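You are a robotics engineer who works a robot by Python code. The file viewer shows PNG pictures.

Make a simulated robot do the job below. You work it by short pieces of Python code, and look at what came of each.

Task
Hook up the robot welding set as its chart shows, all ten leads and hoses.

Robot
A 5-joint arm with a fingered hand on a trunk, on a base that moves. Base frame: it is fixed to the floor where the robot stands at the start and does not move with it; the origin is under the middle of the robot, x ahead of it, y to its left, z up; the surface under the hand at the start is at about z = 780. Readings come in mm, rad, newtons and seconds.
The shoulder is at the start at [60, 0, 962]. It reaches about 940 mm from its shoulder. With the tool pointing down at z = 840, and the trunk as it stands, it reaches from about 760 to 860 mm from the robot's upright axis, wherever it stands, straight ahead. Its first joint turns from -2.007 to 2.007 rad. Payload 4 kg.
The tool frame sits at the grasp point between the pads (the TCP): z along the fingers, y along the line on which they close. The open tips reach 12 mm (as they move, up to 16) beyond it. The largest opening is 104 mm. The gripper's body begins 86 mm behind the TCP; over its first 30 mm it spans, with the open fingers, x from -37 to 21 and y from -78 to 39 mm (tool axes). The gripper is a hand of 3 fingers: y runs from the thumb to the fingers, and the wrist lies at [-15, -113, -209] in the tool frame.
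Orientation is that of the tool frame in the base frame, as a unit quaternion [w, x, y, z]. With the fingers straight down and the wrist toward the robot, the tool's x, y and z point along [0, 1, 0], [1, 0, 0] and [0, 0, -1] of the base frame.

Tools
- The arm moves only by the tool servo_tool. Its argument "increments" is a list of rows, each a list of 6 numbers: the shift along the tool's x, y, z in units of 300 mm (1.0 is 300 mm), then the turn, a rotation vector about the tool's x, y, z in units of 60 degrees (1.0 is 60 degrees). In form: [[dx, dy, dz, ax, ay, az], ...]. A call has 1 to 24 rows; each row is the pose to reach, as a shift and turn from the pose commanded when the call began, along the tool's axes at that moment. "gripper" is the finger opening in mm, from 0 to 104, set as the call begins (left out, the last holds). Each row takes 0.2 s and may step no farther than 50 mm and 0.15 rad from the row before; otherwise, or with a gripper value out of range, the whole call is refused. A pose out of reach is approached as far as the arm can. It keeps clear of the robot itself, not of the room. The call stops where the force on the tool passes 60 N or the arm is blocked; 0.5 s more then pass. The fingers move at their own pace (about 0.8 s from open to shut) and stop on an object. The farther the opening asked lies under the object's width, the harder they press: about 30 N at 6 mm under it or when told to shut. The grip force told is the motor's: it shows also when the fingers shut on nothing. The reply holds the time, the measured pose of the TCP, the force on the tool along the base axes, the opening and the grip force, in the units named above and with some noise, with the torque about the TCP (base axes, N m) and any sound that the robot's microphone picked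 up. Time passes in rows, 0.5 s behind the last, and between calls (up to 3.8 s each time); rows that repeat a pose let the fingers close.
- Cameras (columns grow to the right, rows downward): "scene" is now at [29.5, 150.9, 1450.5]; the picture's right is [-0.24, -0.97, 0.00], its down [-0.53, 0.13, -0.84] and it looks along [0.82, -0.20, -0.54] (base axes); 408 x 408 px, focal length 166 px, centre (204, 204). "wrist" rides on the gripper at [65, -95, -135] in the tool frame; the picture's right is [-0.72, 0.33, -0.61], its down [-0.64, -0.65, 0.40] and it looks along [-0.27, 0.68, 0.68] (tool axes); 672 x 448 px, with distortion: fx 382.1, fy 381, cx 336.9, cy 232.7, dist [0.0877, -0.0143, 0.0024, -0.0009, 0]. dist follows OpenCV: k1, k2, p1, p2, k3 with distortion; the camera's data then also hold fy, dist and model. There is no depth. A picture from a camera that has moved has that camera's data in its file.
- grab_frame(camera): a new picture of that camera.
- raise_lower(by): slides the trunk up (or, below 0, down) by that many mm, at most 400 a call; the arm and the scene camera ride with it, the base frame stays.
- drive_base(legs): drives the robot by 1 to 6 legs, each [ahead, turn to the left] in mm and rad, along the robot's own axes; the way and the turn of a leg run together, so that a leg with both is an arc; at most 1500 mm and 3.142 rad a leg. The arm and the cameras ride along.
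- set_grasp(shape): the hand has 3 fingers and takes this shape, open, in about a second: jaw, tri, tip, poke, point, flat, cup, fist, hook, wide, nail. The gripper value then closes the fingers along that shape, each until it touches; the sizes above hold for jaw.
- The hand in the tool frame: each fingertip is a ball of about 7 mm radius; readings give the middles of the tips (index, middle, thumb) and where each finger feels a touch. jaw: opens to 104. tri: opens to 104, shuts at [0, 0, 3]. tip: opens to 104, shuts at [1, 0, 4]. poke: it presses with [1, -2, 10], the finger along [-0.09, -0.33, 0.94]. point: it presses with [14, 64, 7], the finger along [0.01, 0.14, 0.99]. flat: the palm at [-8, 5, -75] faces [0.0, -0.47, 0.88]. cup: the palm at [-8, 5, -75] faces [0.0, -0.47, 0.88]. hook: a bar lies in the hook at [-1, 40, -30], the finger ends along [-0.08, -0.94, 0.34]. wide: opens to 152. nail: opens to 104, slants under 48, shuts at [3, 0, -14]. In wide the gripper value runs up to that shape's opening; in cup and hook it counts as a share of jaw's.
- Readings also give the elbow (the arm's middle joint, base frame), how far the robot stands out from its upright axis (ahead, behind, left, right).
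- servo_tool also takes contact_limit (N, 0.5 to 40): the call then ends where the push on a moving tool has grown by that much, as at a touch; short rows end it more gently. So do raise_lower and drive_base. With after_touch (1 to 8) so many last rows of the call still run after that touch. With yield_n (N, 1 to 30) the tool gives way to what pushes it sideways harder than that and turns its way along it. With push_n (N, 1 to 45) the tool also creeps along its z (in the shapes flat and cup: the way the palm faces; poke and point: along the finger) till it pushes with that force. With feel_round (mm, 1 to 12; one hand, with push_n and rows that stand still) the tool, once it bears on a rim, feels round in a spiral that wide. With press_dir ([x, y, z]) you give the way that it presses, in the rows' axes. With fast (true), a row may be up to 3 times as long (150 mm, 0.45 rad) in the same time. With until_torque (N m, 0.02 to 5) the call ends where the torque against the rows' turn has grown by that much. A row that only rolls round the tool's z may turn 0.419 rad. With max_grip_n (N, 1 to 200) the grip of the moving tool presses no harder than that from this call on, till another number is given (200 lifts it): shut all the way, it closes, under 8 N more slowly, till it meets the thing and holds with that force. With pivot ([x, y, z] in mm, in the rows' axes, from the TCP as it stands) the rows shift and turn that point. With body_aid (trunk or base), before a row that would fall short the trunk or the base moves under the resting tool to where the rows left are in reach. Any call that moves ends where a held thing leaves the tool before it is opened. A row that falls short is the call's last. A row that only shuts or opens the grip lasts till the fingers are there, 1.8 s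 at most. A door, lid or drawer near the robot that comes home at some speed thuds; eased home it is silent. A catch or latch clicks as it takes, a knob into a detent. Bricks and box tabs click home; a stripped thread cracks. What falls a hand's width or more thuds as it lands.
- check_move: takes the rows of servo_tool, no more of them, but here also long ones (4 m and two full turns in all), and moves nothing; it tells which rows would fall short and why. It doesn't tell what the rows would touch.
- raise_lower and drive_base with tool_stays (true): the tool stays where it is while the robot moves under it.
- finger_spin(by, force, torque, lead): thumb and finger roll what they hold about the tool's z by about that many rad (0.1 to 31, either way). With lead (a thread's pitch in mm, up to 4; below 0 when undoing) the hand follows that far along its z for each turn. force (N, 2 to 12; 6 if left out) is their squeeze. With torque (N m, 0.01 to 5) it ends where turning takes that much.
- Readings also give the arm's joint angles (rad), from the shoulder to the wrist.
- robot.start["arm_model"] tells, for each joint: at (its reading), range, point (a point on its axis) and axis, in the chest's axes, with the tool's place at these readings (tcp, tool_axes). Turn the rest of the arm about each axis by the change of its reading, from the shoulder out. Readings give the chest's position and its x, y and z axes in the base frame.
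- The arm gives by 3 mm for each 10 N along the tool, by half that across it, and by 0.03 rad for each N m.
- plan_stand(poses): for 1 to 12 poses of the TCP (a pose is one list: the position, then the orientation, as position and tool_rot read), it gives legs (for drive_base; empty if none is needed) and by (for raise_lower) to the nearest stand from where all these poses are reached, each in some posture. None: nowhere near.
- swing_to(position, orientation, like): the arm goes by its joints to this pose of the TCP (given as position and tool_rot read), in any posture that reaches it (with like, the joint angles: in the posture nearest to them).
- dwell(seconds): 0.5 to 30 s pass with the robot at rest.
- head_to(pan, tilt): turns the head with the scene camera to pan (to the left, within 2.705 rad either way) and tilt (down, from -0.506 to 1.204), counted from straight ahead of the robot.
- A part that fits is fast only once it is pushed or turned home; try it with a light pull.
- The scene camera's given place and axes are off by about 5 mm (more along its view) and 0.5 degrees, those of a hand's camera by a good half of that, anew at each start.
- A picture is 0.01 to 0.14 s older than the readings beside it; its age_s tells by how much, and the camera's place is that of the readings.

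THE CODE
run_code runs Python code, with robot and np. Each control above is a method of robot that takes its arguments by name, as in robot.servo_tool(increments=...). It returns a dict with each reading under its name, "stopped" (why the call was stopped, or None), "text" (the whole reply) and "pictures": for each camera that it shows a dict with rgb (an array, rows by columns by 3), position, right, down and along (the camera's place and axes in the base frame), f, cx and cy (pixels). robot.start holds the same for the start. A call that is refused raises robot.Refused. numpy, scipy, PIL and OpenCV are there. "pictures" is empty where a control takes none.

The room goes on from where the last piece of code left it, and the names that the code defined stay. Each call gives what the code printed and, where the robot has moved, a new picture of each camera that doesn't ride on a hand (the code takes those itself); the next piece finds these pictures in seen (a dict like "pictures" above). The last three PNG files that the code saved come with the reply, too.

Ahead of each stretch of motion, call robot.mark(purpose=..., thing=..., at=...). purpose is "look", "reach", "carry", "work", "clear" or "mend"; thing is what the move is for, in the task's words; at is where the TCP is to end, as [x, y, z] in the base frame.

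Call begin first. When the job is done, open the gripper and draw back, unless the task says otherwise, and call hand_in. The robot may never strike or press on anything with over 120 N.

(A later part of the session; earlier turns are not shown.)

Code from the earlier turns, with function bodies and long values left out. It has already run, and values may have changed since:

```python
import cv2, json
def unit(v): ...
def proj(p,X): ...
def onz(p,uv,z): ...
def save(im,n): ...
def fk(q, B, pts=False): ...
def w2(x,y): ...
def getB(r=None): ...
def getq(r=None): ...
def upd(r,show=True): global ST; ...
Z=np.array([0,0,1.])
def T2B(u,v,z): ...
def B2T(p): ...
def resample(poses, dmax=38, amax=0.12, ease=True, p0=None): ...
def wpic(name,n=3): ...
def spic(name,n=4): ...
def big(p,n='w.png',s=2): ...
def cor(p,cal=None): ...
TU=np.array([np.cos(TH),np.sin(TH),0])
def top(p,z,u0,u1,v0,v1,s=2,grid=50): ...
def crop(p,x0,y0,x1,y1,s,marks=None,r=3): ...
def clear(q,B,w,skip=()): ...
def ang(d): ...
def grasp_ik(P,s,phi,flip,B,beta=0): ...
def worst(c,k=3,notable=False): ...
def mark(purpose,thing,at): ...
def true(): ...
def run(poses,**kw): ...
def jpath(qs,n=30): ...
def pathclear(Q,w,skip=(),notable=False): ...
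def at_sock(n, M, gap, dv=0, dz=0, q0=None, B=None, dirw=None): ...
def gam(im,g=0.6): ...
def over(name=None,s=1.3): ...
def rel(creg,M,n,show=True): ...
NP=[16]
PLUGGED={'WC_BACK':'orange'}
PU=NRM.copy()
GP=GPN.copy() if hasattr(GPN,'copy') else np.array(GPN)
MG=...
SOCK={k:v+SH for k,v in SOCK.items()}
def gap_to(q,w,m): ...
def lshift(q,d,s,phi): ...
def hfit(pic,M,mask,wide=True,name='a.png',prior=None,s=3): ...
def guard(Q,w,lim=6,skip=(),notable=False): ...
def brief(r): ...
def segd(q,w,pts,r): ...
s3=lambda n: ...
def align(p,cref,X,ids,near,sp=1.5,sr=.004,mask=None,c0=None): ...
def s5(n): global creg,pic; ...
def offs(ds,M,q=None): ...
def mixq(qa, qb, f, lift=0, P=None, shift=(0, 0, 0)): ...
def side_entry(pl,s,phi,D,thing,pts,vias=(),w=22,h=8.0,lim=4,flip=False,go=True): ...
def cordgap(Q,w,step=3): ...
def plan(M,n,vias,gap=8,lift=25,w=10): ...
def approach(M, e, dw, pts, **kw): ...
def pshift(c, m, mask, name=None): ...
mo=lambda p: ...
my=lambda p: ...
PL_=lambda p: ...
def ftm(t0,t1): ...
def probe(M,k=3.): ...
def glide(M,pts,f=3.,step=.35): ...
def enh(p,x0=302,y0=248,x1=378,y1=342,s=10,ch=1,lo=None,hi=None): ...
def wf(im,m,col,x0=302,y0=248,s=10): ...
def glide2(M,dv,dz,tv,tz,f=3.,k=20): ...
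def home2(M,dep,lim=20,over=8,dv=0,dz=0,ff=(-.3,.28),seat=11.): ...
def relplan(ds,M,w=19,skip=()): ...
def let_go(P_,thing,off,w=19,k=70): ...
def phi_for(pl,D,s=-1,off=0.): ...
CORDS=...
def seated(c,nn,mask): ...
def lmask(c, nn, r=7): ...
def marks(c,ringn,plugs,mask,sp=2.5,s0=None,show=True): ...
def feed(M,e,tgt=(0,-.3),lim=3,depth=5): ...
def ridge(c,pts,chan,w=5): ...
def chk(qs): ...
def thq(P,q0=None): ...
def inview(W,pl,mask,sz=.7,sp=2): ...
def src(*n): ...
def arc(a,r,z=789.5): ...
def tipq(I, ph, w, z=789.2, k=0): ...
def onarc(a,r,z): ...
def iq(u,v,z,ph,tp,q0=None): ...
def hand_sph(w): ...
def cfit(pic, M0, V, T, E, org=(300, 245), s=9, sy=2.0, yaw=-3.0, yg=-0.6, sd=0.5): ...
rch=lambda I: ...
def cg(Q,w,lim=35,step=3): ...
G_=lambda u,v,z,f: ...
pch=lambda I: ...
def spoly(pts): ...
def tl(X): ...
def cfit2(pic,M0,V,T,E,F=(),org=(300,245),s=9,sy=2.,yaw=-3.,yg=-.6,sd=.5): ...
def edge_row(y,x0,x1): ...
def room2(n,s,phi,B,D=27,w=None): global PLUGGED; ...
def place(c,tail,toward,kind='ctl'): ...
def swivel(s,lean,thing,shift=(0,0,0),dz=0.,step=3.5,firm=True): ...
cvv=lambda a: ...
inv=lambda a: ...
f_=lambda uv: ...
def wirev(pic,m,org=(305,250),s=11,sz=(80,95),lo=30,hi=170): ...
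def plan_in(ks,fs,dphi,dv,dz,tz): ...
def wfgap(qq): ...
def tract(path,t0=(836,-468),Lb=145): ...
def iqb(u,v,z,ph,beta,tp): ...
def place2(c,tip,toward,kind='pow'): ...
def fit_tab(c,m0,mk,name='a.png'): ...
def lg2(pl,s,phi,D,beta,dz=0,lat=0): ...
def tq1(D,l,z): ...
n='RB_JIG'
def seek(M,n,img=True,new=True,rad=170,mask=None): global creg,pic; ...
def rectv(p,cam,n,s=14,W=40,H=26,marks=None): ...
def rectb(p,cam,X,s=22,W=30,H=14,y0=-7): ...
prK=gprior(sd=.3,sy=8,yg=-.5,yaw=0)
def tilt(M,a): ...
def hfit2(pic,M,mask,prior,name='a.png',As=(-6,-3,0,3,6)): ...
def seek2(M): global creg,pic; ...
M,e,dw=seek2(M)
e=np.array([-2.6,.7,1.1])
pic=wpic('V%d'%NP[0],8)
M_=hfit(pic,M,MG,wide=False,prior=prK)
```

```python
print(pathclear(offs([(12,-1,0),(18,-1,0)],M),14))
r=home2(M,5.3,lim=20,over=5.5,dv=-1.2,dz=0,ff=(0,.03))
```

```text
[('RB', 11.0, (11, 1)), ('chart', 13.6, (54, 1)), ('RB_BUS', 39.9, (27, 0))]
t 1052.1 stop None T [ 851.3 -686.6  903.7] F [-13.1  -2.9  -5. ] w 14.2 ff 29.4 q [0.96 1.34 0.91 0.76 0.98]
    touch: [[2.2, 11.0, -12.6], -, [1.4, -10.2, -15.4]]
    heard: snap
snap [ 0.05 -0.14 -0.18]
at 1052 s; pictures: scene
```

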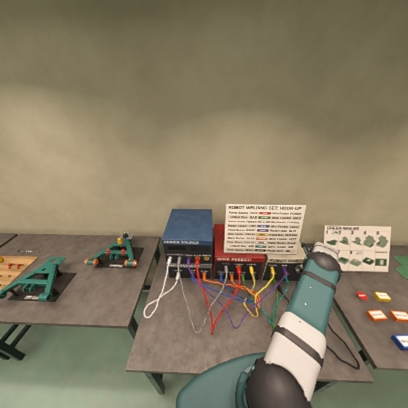

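```python
print(PLUGGED['RB_BUS'], PLUGGED['WF_POWER'])
NP[0]+=1; pic=wpic('V%d'%NP[0],8); save(big(gam(pic['rgb'],.8),1.6) if False else gam(crop(pic,0,0,672,448,1.7),.8),'c.png')
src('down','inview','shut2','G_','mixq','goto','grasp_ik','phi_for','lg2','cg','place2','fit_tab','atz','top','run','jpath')
```

```text
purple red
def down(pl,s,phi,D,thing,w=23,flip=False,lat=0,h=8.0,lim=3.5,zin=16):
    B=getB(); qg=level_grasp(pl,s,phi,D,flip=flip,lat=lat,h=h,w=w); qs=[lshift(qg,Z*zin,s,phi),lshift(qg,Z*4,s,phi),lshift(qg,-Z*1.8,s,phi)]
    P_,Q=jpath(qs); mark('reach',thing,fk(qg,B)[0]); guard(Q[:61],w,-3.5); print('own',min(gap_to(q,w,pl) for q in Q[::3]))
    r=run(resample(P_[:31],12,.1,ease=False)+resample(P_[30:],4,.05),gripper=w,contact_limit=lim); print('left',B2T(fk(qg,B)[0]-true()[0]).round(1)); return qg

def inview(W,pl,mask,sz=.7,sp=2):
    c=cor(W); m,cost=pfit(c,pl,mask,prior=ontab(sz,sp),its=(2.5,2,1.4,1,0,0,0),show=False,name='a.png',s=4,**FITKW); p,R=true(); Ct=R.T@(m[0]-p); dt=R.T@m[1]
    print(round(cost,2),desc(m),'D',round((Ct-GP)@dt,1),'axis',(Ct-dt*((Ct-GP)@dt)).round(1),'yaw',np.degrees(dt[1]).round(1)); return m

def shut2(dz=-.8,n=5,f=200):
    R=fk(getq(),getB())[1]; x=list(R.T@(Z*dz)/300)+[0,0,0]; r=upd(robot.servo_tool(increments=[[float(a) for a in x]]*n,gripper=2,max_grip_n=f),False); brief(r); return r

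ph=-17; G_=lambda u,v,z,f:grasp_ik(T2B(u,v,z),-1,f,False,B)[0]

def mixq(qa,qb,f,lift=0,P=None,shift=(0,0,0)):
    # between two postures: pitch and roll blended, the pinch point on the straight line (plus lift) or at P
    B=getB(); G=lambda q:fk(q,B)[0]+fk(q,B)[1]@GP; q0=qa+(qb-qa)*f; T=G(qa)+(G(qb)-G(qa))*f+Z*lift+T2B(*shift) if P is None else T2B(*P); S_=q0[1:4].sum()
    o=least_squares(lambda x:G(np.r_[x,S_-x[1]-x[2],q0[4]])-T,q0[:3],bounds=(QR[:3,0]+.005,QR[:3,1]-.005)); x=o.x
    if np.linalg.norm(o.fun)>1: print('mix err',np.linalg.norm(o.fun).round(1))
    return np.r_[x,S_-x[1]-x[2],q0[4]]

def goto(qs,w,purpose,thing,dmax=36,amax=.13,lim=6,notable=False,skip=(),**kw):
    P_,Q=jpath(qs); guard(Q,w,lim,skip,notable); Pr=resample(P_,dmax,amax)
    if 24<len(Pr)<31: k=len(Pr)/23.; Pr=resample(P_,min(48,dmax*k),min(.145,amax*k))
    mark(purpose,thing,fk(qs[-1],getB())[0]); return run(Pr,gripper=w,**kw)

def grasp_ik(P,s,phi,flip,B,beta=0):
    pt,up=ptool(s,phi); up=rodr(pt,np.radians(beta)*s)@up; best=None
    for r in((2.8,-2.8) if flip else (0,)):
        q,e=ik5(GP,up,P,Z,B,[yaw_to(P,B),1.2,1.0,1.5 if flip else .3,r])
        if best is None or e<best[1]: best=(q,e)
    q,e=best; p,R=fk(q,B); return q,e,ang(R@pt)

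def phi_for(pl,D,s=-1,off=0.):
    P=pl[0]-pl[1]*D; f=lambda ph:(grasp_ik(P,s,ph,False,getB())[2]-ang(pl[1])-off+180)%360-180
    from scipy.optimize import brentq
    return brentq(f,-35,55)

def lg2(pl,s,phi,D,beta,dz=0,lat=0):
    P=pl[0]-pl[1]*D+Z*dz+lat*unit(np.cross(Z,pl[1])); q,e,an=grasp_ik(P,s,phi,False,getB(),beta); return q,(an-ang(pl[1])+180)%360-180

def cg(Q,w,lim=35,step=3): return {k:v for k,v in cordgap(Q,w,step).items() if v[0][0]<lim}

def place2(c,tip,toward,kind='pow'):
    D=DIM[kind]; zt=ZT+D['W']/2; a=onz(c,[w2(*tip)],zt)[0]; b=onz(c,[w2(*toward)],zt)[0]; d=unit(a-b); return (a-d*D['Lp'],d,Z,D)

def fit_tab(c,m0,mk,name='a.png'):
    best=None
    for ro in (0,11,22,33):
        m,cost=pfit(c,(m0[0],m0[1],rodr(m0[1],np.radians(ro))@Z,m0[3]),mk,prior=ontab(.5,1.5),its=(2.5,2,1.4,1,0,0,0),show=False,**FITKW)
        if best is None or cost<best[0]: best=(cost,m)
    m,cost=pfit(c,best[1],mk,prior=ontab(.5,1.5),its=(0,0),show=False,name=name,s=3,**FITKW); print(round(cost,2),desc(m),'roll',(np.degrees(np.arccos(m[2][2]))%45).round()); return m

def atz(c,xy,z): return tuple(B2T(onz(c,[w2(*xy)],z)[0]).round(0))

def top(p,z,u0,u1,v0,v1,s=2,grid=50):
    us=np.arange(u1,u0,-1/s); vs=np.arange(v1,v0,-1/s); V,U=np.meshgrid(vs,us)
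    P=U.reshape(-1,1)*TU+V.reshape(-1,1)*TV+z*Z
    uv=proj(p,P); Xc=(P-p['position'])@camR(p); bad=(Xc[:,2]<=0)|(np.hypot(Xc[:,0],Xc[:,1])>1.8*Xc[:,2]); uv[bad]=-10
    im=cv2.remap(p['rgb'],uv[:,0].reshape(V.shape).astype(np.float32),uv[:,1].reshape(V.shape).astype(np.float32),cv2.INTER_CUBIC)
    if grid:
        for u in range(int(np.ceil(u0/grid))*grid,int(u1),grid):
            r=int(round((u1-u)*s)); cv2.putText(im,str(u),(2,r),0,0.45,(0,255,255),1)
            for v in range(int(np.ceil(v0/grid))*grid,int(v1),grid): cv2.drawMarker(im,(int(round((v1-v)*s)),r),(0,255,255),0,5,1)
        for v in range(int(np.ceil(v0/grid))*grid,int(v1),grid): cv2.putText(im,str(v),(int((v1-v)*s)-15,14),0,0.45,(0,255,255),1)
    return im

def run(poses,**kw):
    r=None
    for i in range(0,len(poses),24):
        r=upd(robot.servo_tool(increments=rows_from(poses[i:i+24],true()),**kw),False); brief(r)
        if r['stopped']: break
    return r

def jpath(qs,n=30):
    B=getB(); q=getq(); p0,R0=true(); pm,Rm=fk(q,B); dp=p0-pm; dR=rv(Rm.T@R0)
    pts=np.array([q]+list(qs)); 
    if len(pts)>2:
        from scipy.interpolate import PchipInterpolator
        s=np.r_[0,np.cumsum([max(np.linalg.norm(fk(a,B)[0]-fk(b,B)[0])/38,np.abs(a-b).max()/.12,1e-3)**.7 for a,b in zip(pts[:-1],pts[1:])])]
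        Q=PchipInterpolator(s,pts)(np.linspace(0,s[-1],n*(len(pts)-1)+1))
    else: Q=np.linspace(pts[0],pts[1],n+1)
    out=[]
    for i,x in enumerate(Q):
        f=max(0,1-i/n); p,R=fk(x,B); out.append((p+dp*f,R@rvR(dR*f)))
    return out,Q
at 1052 s; pictures: c.png
```

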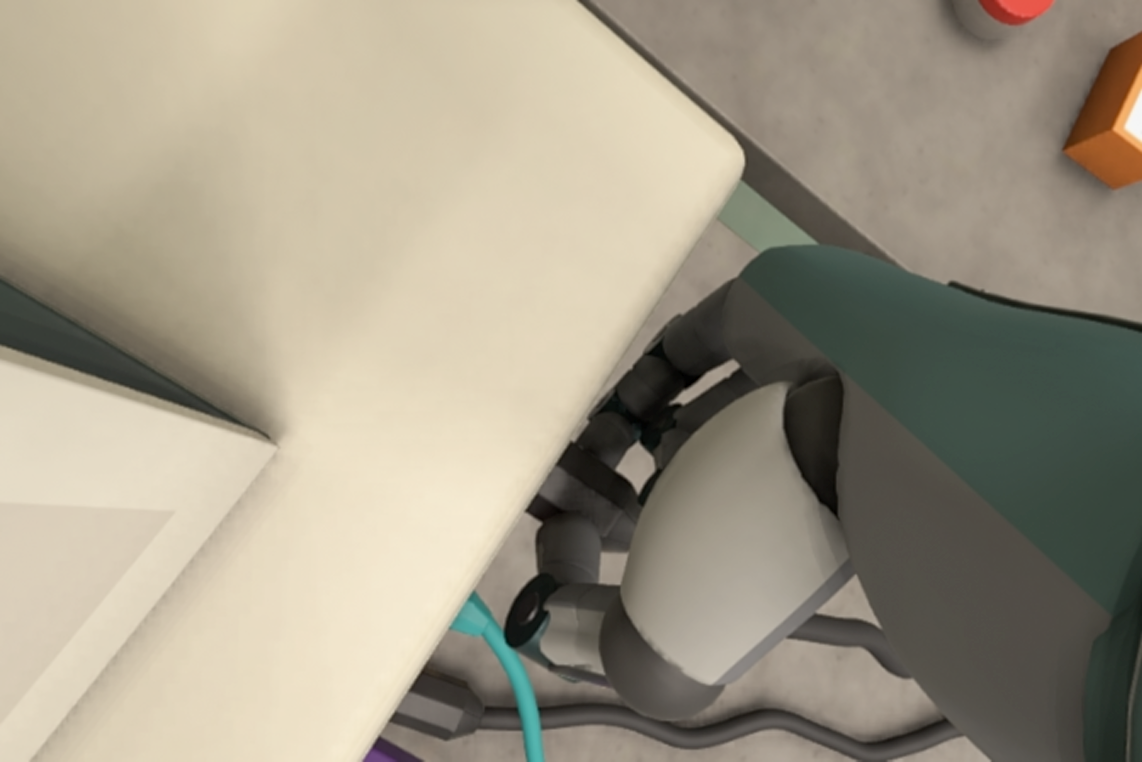

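```python
PLUGGED['RB_JIG']='black'
c=cor(pic); save(gam(top(c,786,560,900,-780,-520,3,50),.8),'a.png')
S=spic('Sx40',4); save(gam(top(S,786,400,920,-1000,-400,1.8),.8),'b.png')
print({k:[B2T(x).round(0).tolist() for x in v] if np.ndim(v[0])==1 else v for k,v in CORDS.items()}) if False else None
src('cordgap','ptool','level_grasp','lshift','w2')
for k,v in CORDS.items(): print(k,np.round(v,0).tolist() if not isinstance(v,dict) else v)
```

```text
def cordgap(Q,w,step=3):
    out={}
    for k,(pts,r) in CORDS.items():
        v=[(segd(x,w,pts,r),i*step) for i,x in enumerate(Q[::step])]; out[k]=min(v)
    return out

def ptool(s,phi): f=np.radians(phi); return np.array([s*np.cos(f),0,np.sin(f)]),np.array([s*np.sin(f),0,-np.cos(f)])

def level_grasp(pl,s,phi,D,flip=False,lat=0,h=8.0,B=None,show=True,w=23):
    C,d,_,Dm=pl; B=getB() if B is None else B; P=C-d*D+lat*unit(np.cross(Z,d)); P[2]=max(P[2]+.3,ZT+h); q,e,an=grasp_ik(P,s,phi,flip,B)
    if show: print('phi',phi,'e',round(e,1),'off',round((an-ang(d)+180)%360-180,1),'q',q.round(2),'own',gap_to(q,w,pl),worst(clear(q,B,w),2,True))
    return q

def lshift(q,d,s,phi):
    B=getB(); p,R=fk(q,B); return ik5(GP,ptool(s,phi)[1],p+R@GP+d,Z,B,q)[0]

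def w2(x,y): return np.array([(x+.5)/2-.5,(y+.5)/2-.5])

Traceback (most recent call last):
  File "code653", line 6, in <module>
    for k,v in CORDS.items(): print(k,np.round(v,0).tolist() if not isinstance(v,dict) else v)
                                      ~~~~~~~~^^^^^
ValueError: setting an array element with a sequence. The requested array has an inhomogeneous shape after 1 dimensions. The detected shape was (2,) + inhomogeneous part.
at 1052 s; pictures: a.png, b.png
```

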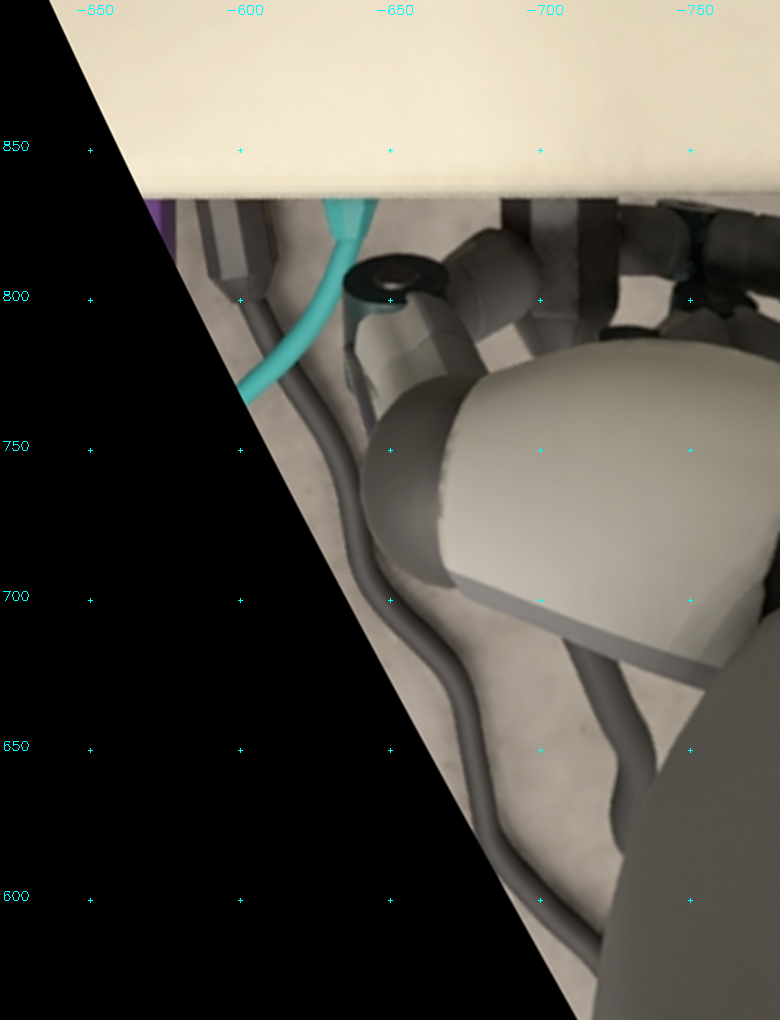

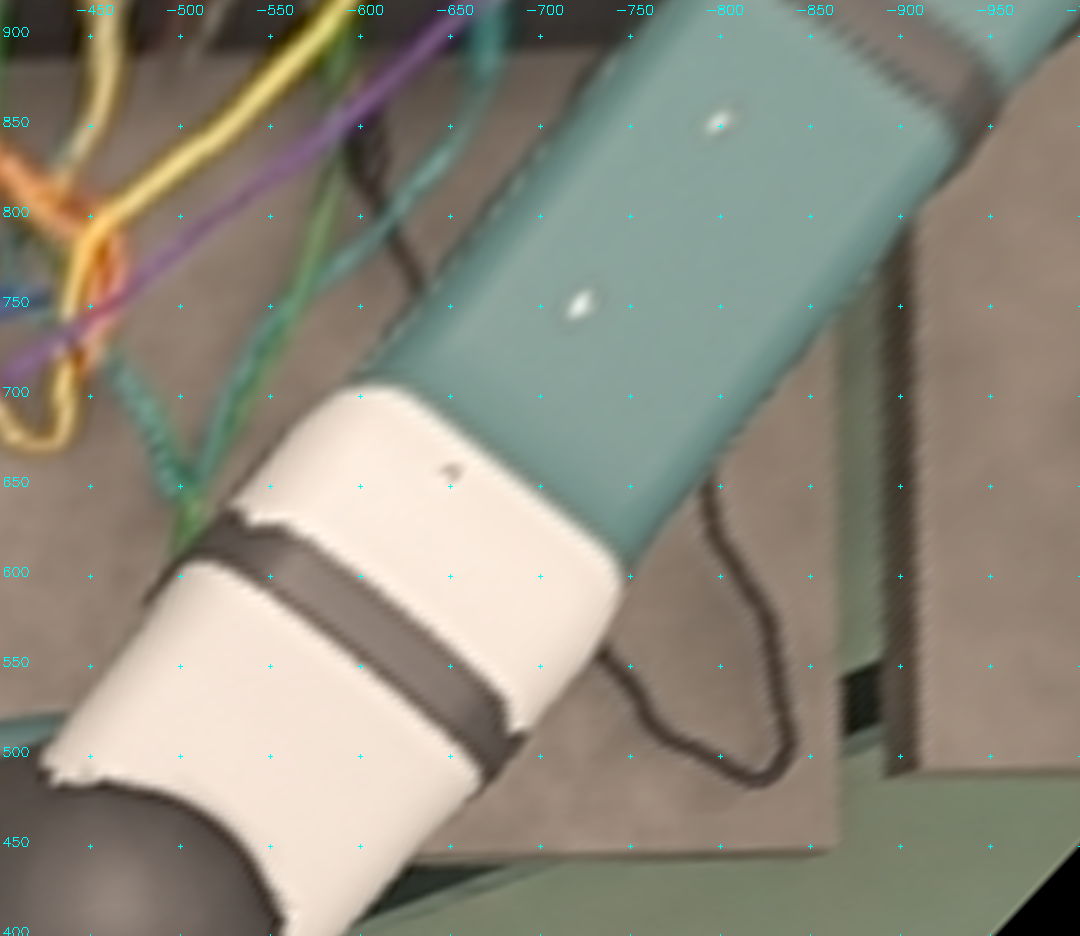

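```python
B=getB()
def mkM(phi,yaw=3,D=30.,s=1):
    f=np.radians(phi); y=np.radians(yaw); d=unit(np.array([s*np.cos(f)*np.cos(y),np.sin(y),np.sin(f)])); A=np.array([2.8,-.4,-15.2]); return (A+d*D,d,unit(np.cross(d,[0,1,0.])),M[3])
for phi in (-5,0,5,10,15,20,25,30,35):
    m=mkM(phi,yaw=0); out=[]
    for dep in (-4,22):
        q1,er=at_sock('PS_MINUS',m,-dep,q0=np.array([0.05,0.85,1.76,0.36,2.02])); pp,RR=fk(q1,B); cam=pp+RR@np.array([65,-95,-135])
        out.append((q1.round(2).tolist(),round(er,1),worst(clear(q1,B,14),3,True),B2T(cam).round(0).tolist(),B2T(RR[:,1]).round(2).tolist()))
    print(phi); print('   ',out[0]); print('   ',out[1])
```

```text
-5
    ([0.05, 0.9, 1.6, 0.72, 1.76], np.float64(0.0), [('PS', 1.1, 54), ('PS_PLUS', 22.1, 26), ('WF', 26.6, 11)], [902.0, -143.0, 1135.0], [0.0, -0.81, -0.59])
    ([0.06, 0.95, 1.48, 0.78, 1.75], np.float64(0.0), [('PS', -5.1, 50), ('WF', 1.8, 10), ('PS_PLUS', 20.2, 26)], [928.0, -143.0, 1135.0], [-0.0, -0.81, -0.59])
0
    ([0.05, 0.87, 1.67, 0.6, 1.81], np.float64(0.0), [('PS', 6.3, 54), ('PS_PLUS', 22.6, 26), ('WF', 31.2, 11)], [891.0, -149.0, 1140.0], [-0.0, -0.8, -0.6])
    ([0.06, 0.92, 1.56, 0.66, 1.8], np.float64(0.0), [('WF', 5.8, 10), ('PS', 6.3, 54), ('PS_PLUS', 20.5, 26)], [917.0, -149.0, 1140.0], [-0.0, -0.8, -0.6])
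5
    ([0.04, 0.84, 1.74, 0.49, 1.87], np.float64(0.0), [('PS', 10.6, 54), ('PS_PLUS', 23.1, 26), ('WF', 35.7, 11)], [881.0, -155.0, 1144.0], [0.0, -0.79, -0.62])
    ([0.05, 0.89, 1.63, 0.55, 1.86], np.float64(0.0), [('WF', 9.9, 10), ('PS', 10.6, 54), ('PS_PLUS', 20.8, 26)], [907.0, -155.0, 1144.0], [-0.0, -0.79, -0.62])
10
    ([0.04, 0.82, 1.8, 0.37, 1.93], np.float64(0.0), [('PS', 15.1, 54), ('PS_PLUS', 23.7, 26), ('WF', 39.9, 10)], [870.0, -161.0, 1147.0], [-0.0, -0.77, -0.64])
    ([0.05, 0.87, 1.7, 0.43, 1.91], np.float64(0.0), [('PS', 13.8, 54), ('WF', 13.9, 10), ('PS_PLUS', 21.2, 26)], [896.0, -161.0, 1147.0], [-0.0, -0.77, -0.63])
15
    ([0.04, 0.81, 1.86, 0.26, 1.99], np.float64(0.0), [('PS', 22.3, 54), ('PS_PLUS', 24.3, 26), ('WF', 43.4, 6)], [858.0, -167.0, 1149.0], [-0.0, -0.75, -0.66])
    ([0.05, 0.85, 1.76, 0.31, 1.97], np.float64(0.0), [('PS', 16.0, 54), ('WF', 17.5, 6), ('PS_PLUS', 21.8, 26)], [884.0, -167.0, 1149.0], [-0.0, -0.76, -0.65])
20
    ([0.03, 0.8, 1.92, 0.14, 2.05], np.float64(0.0), [('PS_PLUS', 25.1, 25), ('PS', 31.0, 54), ('WF', 45.6, 6)], [847.0, -174.0, 1150.0], [-0.0, -0.73, -0.68])
    ([0.05, 0.84, 1.82, 0.2, 2.04], np.float64(0.0), [('PS', 17.8, 2), ('WF', 19.7, 6), ('PS_PLUS', 22.4, 26)], [873.0, -173.0, 1150.0], [-0.0, -0.73, -0.68])
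25
    ([0.03, 0.79, 1.97, 0.02, 2.12], np.float64(0.0), [('PS_PLUS', 25.7, 25), ('PS', 40.6, 54), ('WF', 47.4, 5)], [835.0, -181.0, 1149.0], [-0.0, -0.71, -0.71])
    ([0.04, 0.83, 1.87, 0.08, 2.1], np.float64(0.0), [('PS', 18.0, 0), ('WF', 21.9, 6), ('PS_PLUS', 23.1, 26)], [861.0, -180.0, 1150.0], [-0.0, -0.71, -0.71])
30
    ([0.03, 0.8, 2.01, -0.09, 2.19], np.float64(0.0), [('PS_PLUS', 26.4, 25), ('PS', 43.9, 0), ('WF', 48.9, 4)], [823.0, -188.0, 1148.0], [0.0, -0.67, -0.74])
    ([0.04, 0.83, 1.92, -0.03, 2.18], np.float64(0.0), [('PS', 17.9, 0), ('WF', 23.8, 5), ('PS_PLUS', 23.9, 26)], [849.0, -187.0, 1148.0], [-0.0, -0.68, -0.74])
35
    ([0.02, 0.81, 2.05, -0.21, 2.27], np.float64(0.0), [('PS_PLUS', 27.2, 25), ('PS', 43.7, 0), ('WF', 50.1, 4)], [811.0, -196.0, 1145.0], [-0.0, -0.63, -0.77])
    ([0.04, 0.84, 1.96, -0.15, 2.25], np.float64(0.0), [('PS', 17.7, 0), ('PS_PLUS', 24.8, 25), ('WF', 25.6, 5)], [837.0, -194.0, 1146.0], [-0.0, -0.64, -0.77])
at 1052 s; pictures: none, as the robot has not moved
```

```python
B=getB()
mB=(SOCK['RB_JIG']-PU*0.3,PU,Z,M[3])
Pc=T2B(695,-654,788.)
qc,er,an=grasp_ik(Pc,1,14,False,B); print(qc.round(2),er,an,ang(TU))
qh=lshift(qc,Z*75,1,14); print(qh.round(2))
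qs=offs([(-7,-3,5),(-14,-10,19),(-34,-14,50)],M)
print([gap_to(q,26,mB) for q in [getq()]+qs])
qm=mixq(qs[-1],qh,.55,P=(745,-668,945))
P_,Q=jpath(qs+[qm,qh]); print(pathclear(Q,26)); print([gap_to(q,26,mB)[0] for q in Q[::8]]); print(cg(Q,26))
Bc=np.array([T2B(*x) for x in [(835,-696,917),(800,-698,912),(760,-703,885),(725,-712,845),(690,-735,805),(650,-770,786)]])
print([round(segd(q,26,Bc,4.5)[0],0) if False else segd(q,26,Bc,4.5) for q in Q[::10]]) if False else None
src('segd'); print(CORDS['teal1'])
```

```text
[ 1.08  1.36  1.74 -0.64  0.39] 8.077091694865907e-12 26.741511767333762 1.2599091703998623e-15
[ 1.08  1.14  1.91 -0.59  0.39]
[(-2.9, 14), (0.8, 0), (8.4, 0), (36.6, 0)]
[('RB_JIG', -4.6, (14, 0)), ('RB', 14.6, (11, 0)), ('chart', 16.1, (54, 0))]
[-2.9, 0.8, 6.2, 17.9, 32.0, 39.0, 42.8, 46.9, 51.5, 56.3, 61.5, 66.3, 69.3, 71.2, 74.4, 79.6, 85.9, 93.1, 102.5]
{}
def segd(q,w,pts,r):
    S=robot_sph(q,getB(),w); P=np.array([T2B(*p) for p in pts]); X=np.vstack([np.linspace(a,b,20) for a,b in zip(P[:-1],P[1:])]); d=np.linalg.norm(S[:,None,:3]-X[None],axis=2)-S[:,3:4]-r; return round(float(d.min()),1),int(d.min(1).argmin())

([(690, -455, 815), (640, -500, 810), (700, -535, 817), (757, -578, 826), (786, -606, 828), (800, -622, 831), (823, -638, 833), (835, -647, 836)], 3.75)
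at 1052 s; pictures: none, as the robot has not moved
```

```python
r=let_go(P_,'black plug in RB_JIG',-PU*4.0,w=26,k=62)
```

```text
t 1056.9 stop None T [ 699.5 -655.1  849.6] F [ 0.7  0.5 -0.2] w 25.3 ff 0.1 q [ 1.08  1.14  1.91 -0.59  0.39]
at 1057 s; pictures: scene
```

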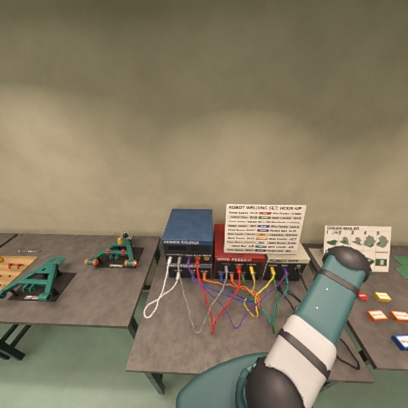

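```python
W=wpic('Wk20',6); c=cor(W); save(gam(crop(W,0,0,672,448,2),.8),'a.png'); save(gam(top(c,786,580,890,-800,-500,3,50),.8),'b.png')
```

```text
at 1057 s; pictures: a.png, b.png
```

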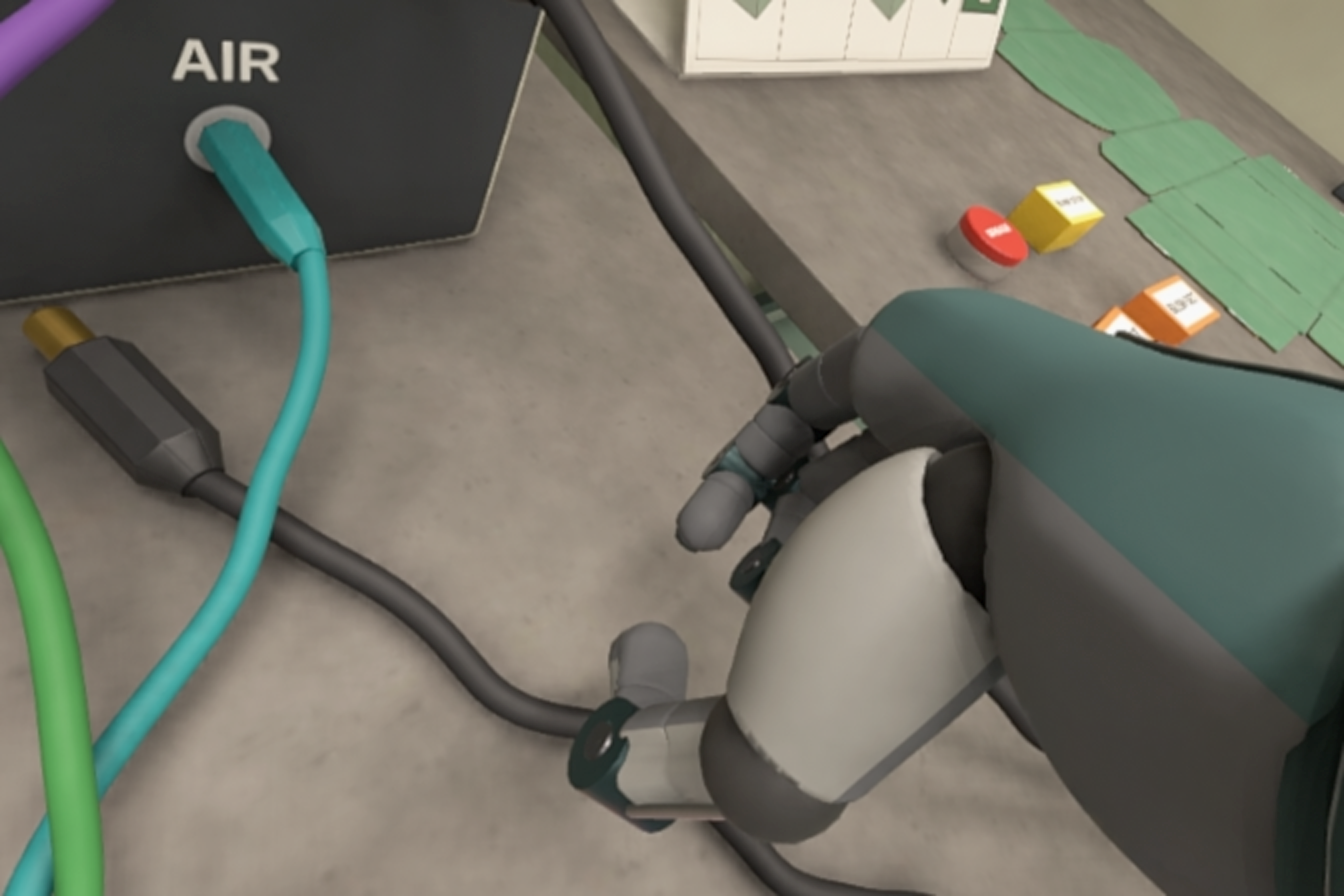

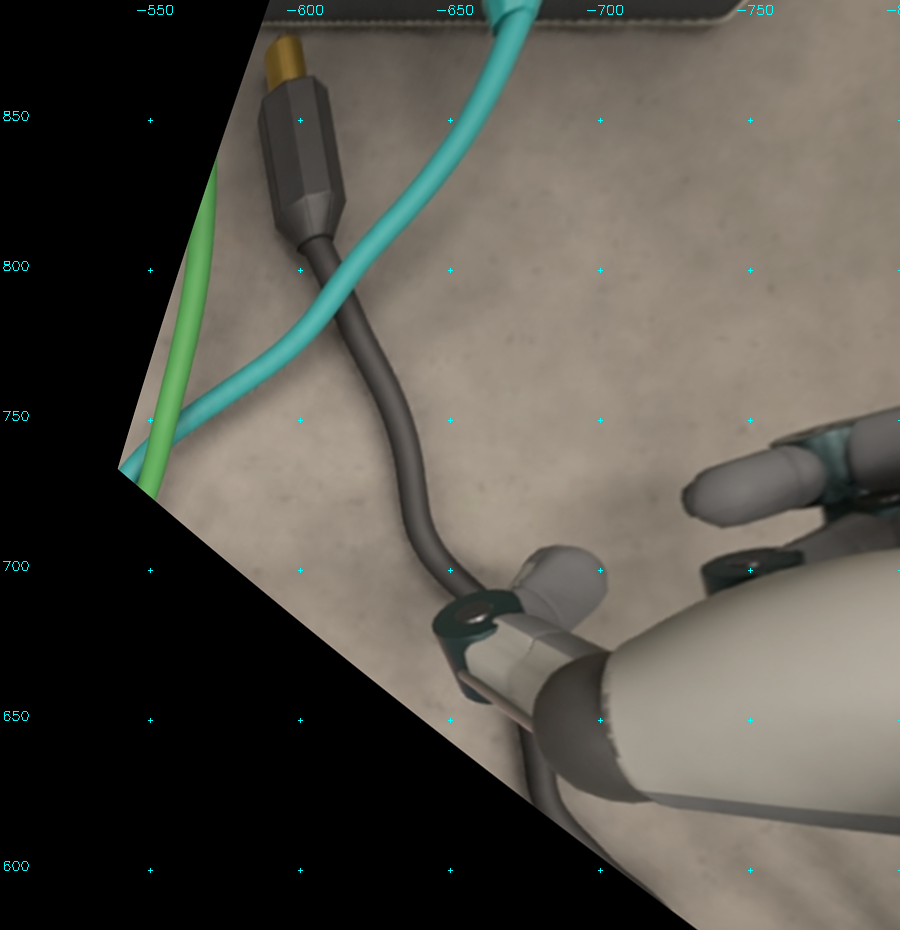

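```python
S=spic('Sx41',4); save(gam(crop(S,250,240,390,390,7),.8),'a.png')
c0=cor(pic); print(B2T(c0['position']).round(),B2T(c['position']).round())
pts=[(565,10),(605,90),(645,170),(700,245),(745,305),(780,370),(1000,690),(1035,738)]
im=gam(crop(pic,0,0,672,448,1.7),.8)
for xy in pts:
    Xs=np.array([onz(c,[w2(*xy)],z)[0] for z in range(790,931,10)])
    print(xy,[tuple(B2T(x).round(0).astype(int).tolist()) for x in Xs[::3]])
    for z,uv in zip(range(790,931,10),proj(c0,Xs)):
        if np.all(np.abs(uv)<3000): cv2.circle(im,(int(uv[0]*1.7),int(uv[1]*1.7)),2,(255,0,0) if z%50 else (0,255,0),-1)
save(im,'b.png')
```

```text
[ 900. -684. 1084.] [ 682. -551. 1003.]
(565, 10) [(1035, -903, 790), (986, -854, 820), (936, -804, 850), (886, -754, 880), (836, -705, 910)]
(605, 90) [(966, -880, 790), (926, -834, 820), (886, -787, 850), (846, -741, 880), (806, -694, 910)]
(645, 170) [(904, -859, 790), (873, -816, 820), (842, -772, 850), (810, -729, 880), (779, -685, 910)]
(700, 245) [(850, -853, 790), (826, -810, 820), (802, -768, 850), (779, -725, 880), (755, -683, 910)]
(745, 305) [(809, -849, 790), (791, -807, 820), (773, -765, 850), (755, -723, 880), (737, -681, 910)]
(780, 370) [(770, -836, 790), (757, -796, 820), (745, -756, 850), (733, -715, 880), (720, -675, 910)]
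(1000, 690) [(609, -807, 790), (619, -771, 820), (629, -735, 850), (640, -699, 880), (650, -663, 910)]
(1035, 738) [(589, -805, 790), (602, -769, 820), (615, -733, 850), (629, -697, 880), (642, -662, 910)]
at 1057 s; pictures: a.png, b.png
```

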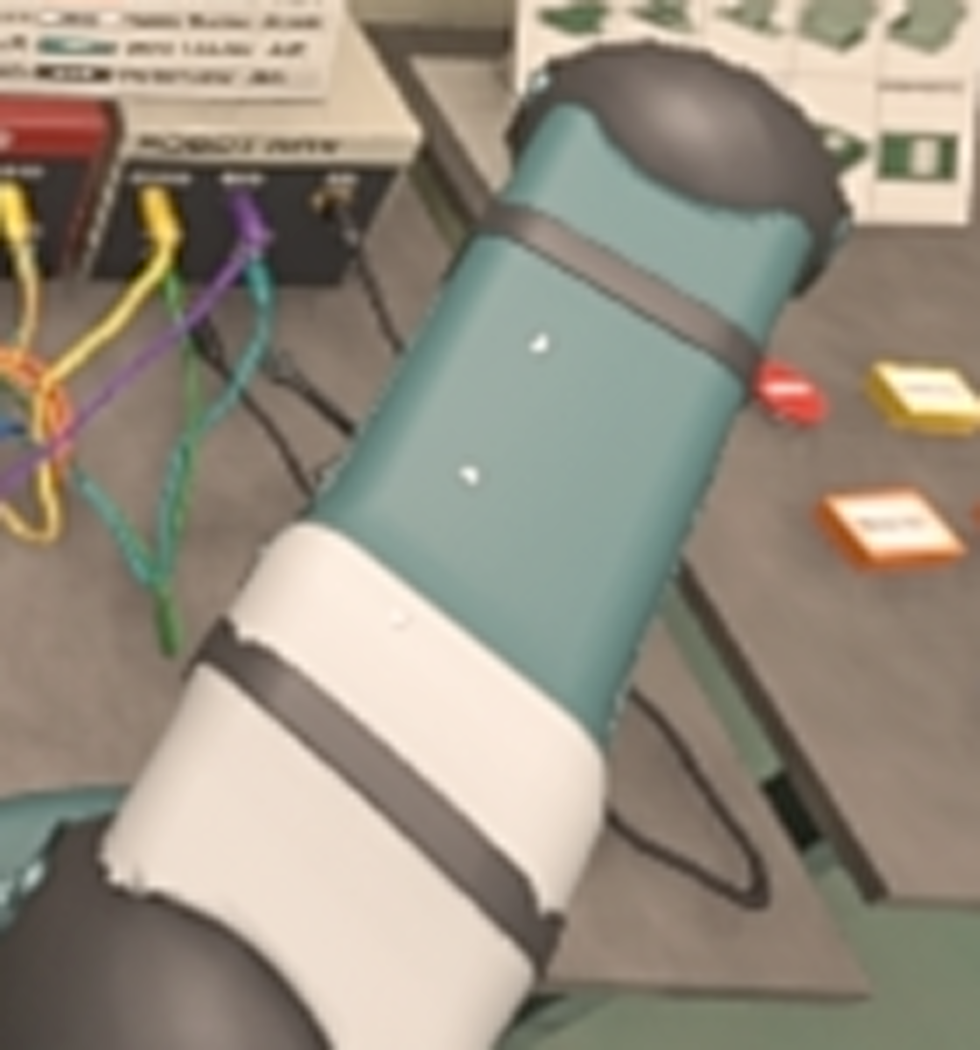

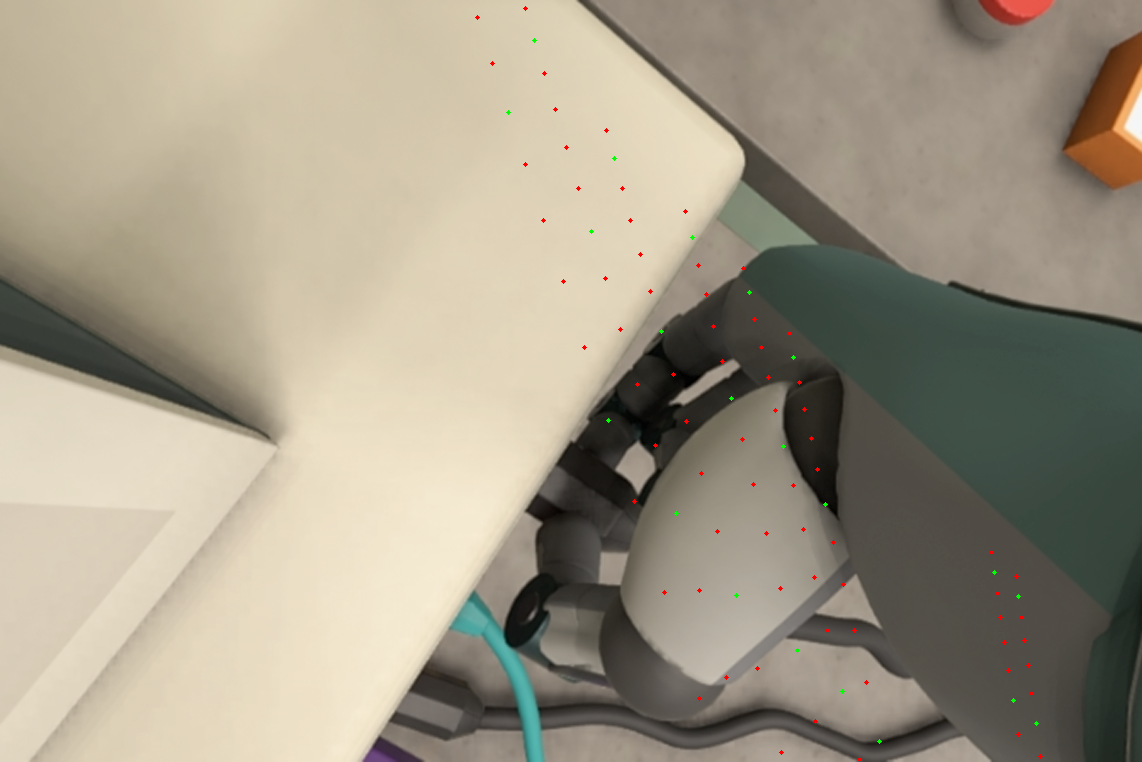

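```python
CORDS['blackB']=([(835,-696,917),(805,-700,906),(770,-712,890),(735,-727,870),(700,-750,835),(660,-785,795),(609,-807,786)],4.5)
Pc=T2B(696,-655,788.); qc,er,an=grasp_ik(Pc,1,12,False,B); print(an)
qs=[lshift(qc,Z*14,1,12),lshift(qc,Z*3,1,12),lshift(qc,-Z*3.5,1,12)]
P_,Q=jpath(qs); print(cg(Q,26)); guard(Q[:61],26,-3.5); mark('reach','black lead',fk(qc,B)[0])
r=run(resample(P_[:31],14,.1,ease=False)+resample(P_[30:],3.5,.05),gripper=26,contact_limit=4); print(B2T(true()[0]+true()[1]@GP).round(1))
W=wpic('Wk21',4); save(gam(crop(W,0,0,672,448,2),.8),'a.png')
```

```text
29.230069890095656
{'blackB': ((25.3, 6), 18)}
path [('table', 14.0, (0, 60)), ('RB_JIG', 105.6, (6, 0)), ('RB_AIR', 113.4, (6, 48))]
t 1061.6 stop stopped in row 17: the force on the tool changed by as much  T [ 696.2 -653.1  773.2] F [0.5 0.5 0.8] w 25.4 ff 0.0 q [ 1.08  1.35  1.74 -0.62  0.35]
    touch: [-, -, [-2.4, -22.3, -7.2]]
[ 696.1 -654.4  787.7]
at 1062 s; pictures: scene, a.png
```

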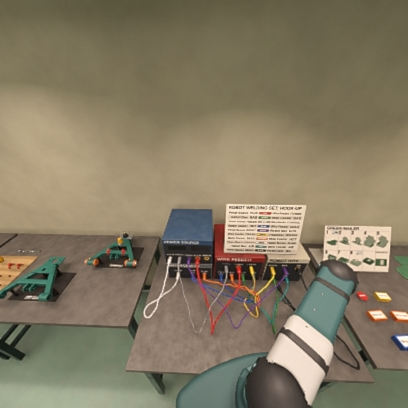

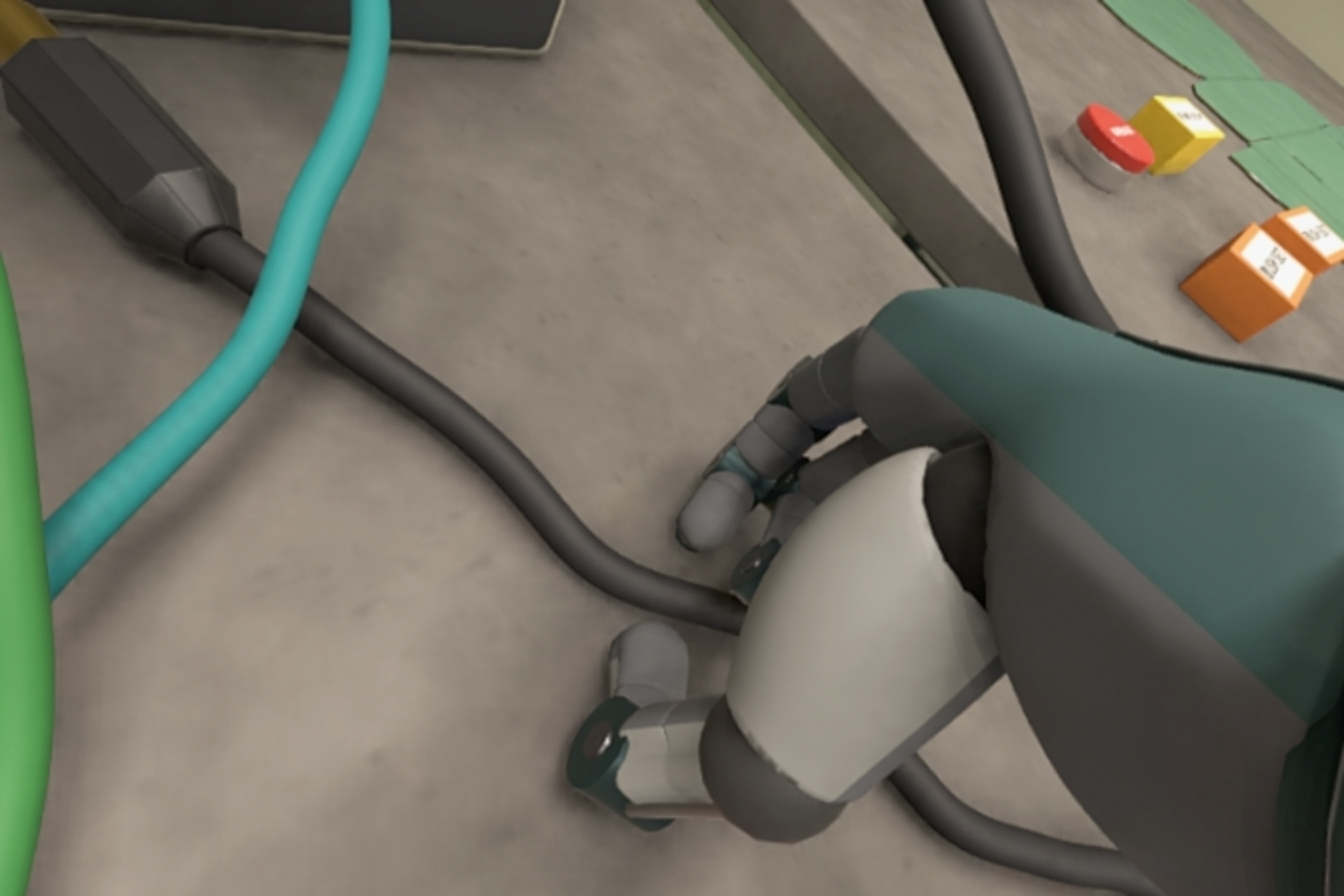

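```python
R=true()[1]
r=upd(robot.servo_tool(increments=[[0,0,0,0,0,0]]*7,gripper=0,max_grip_n=14,push_n=4,press_dir=[float(x) for x in R.T@(-Z)]),False); brief(r)
W=wpic('Wk22',4); save(gam(crop(W,168,180,504,420,3),.8),'a.png')
```

```text
t 1064.5 stop None T [ 697.5 -654.4  774.2] F [-0.2  1.5  2.9] w 0.8 ff 14.1 q [ 1.08  1.35  1.74 -0.62  0.35]
    touch: [-, -, [-1.1, -9.5, -5.9]]
at 1065 s; pictures: scene, a.png
```

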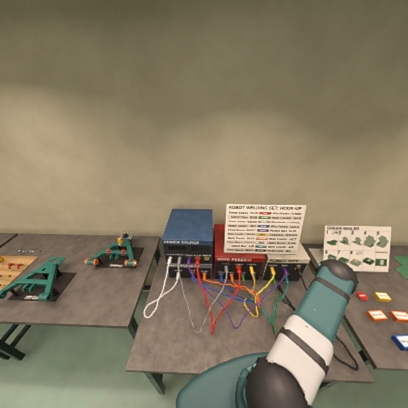

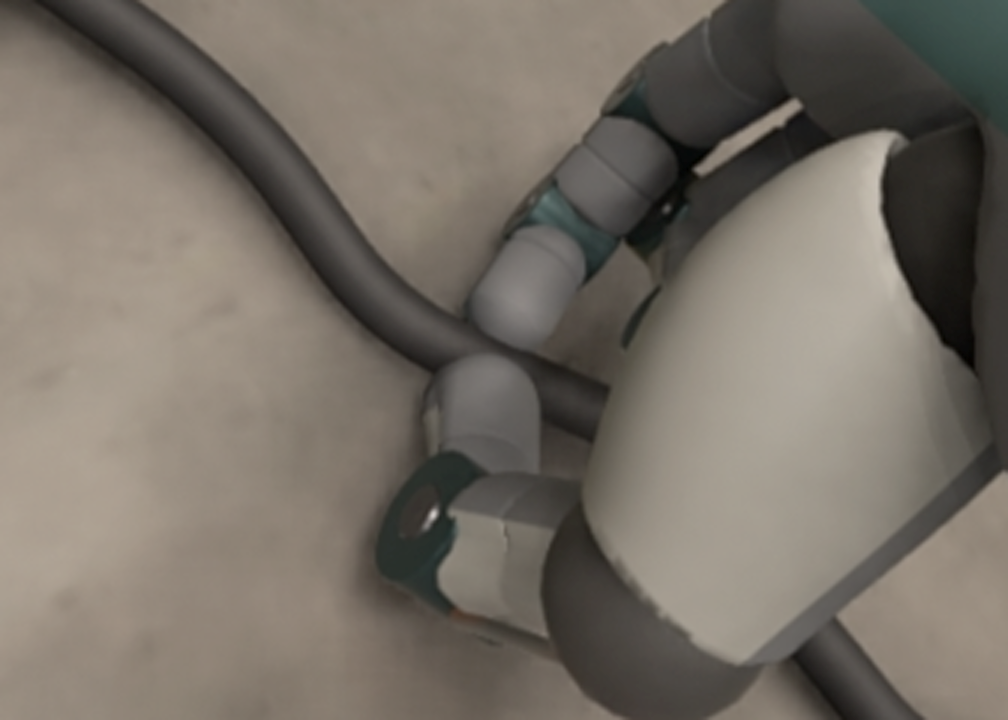

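```python
from scipy.optimize import brentq
def gq(u,v,z,al,s=1):
    P=T2B(u,v,z); f=brentq(lambda ph:(grasp_ik(P,s,ph,False,B)[2]-al+180)%360-180,-30,50); return grasp_ik(P,s,f,False,B)[0],f
qs=[]
for u,v,z,al in ((692,-656,791,29.3),(665,-664,793,30),(620,-678,793,31),(576,-692,790.5,32)):
    q,f=gq(u,v,z,al); qs.append(q); print(q.round(2),round(f,1))
P_,Q=jpath(qs); print(pathclear(Q,1),cg(Q,1))
mark('carry','black lead: draw its plug into the open',fk(qs[-1],B)[0])
r=run(resample(P_,11,.06),contact_limit=10)
```

```text
[ 1.08  1.34  1.74 -0.62  0.33] 11.6
[ 1.13  1.33  1.79 -0.63  0.26] 8.9
[ 1.21  1.31  1.84 -0.66  0.13] 4.5
[ 1.3   1.31  1.88 -0.69  0.  ] 0.0
[('table', 0.4, (0, 0)), ('RB_AIR', 115.6, (9, 0)), ('RB_JIG', 129.5, (11, 2))] {}
t 1070.2 stop None T [ 577.1 -693.   776. ] F [ 0.7  1.5 -0.8] w 0.7 ff 6.0 q [ 1.3   1.31  1.88 -0.69  0.  ]
at 1070 s; pictures: scene
```

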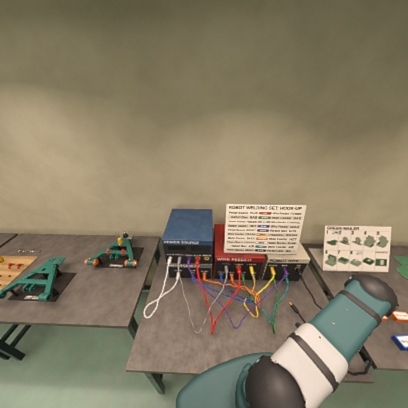

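```python
W=wpic('Wk23',6); c=cor(W); save(gam(crop(W,0,0,672,448,2),.8),'a.png'); save(gam(top(c,790,540,840,-780,-520,3,50),.8),'b.png'); over()
```

```text
at 1070 s; pictures: a.png, b.png, o2.png
```

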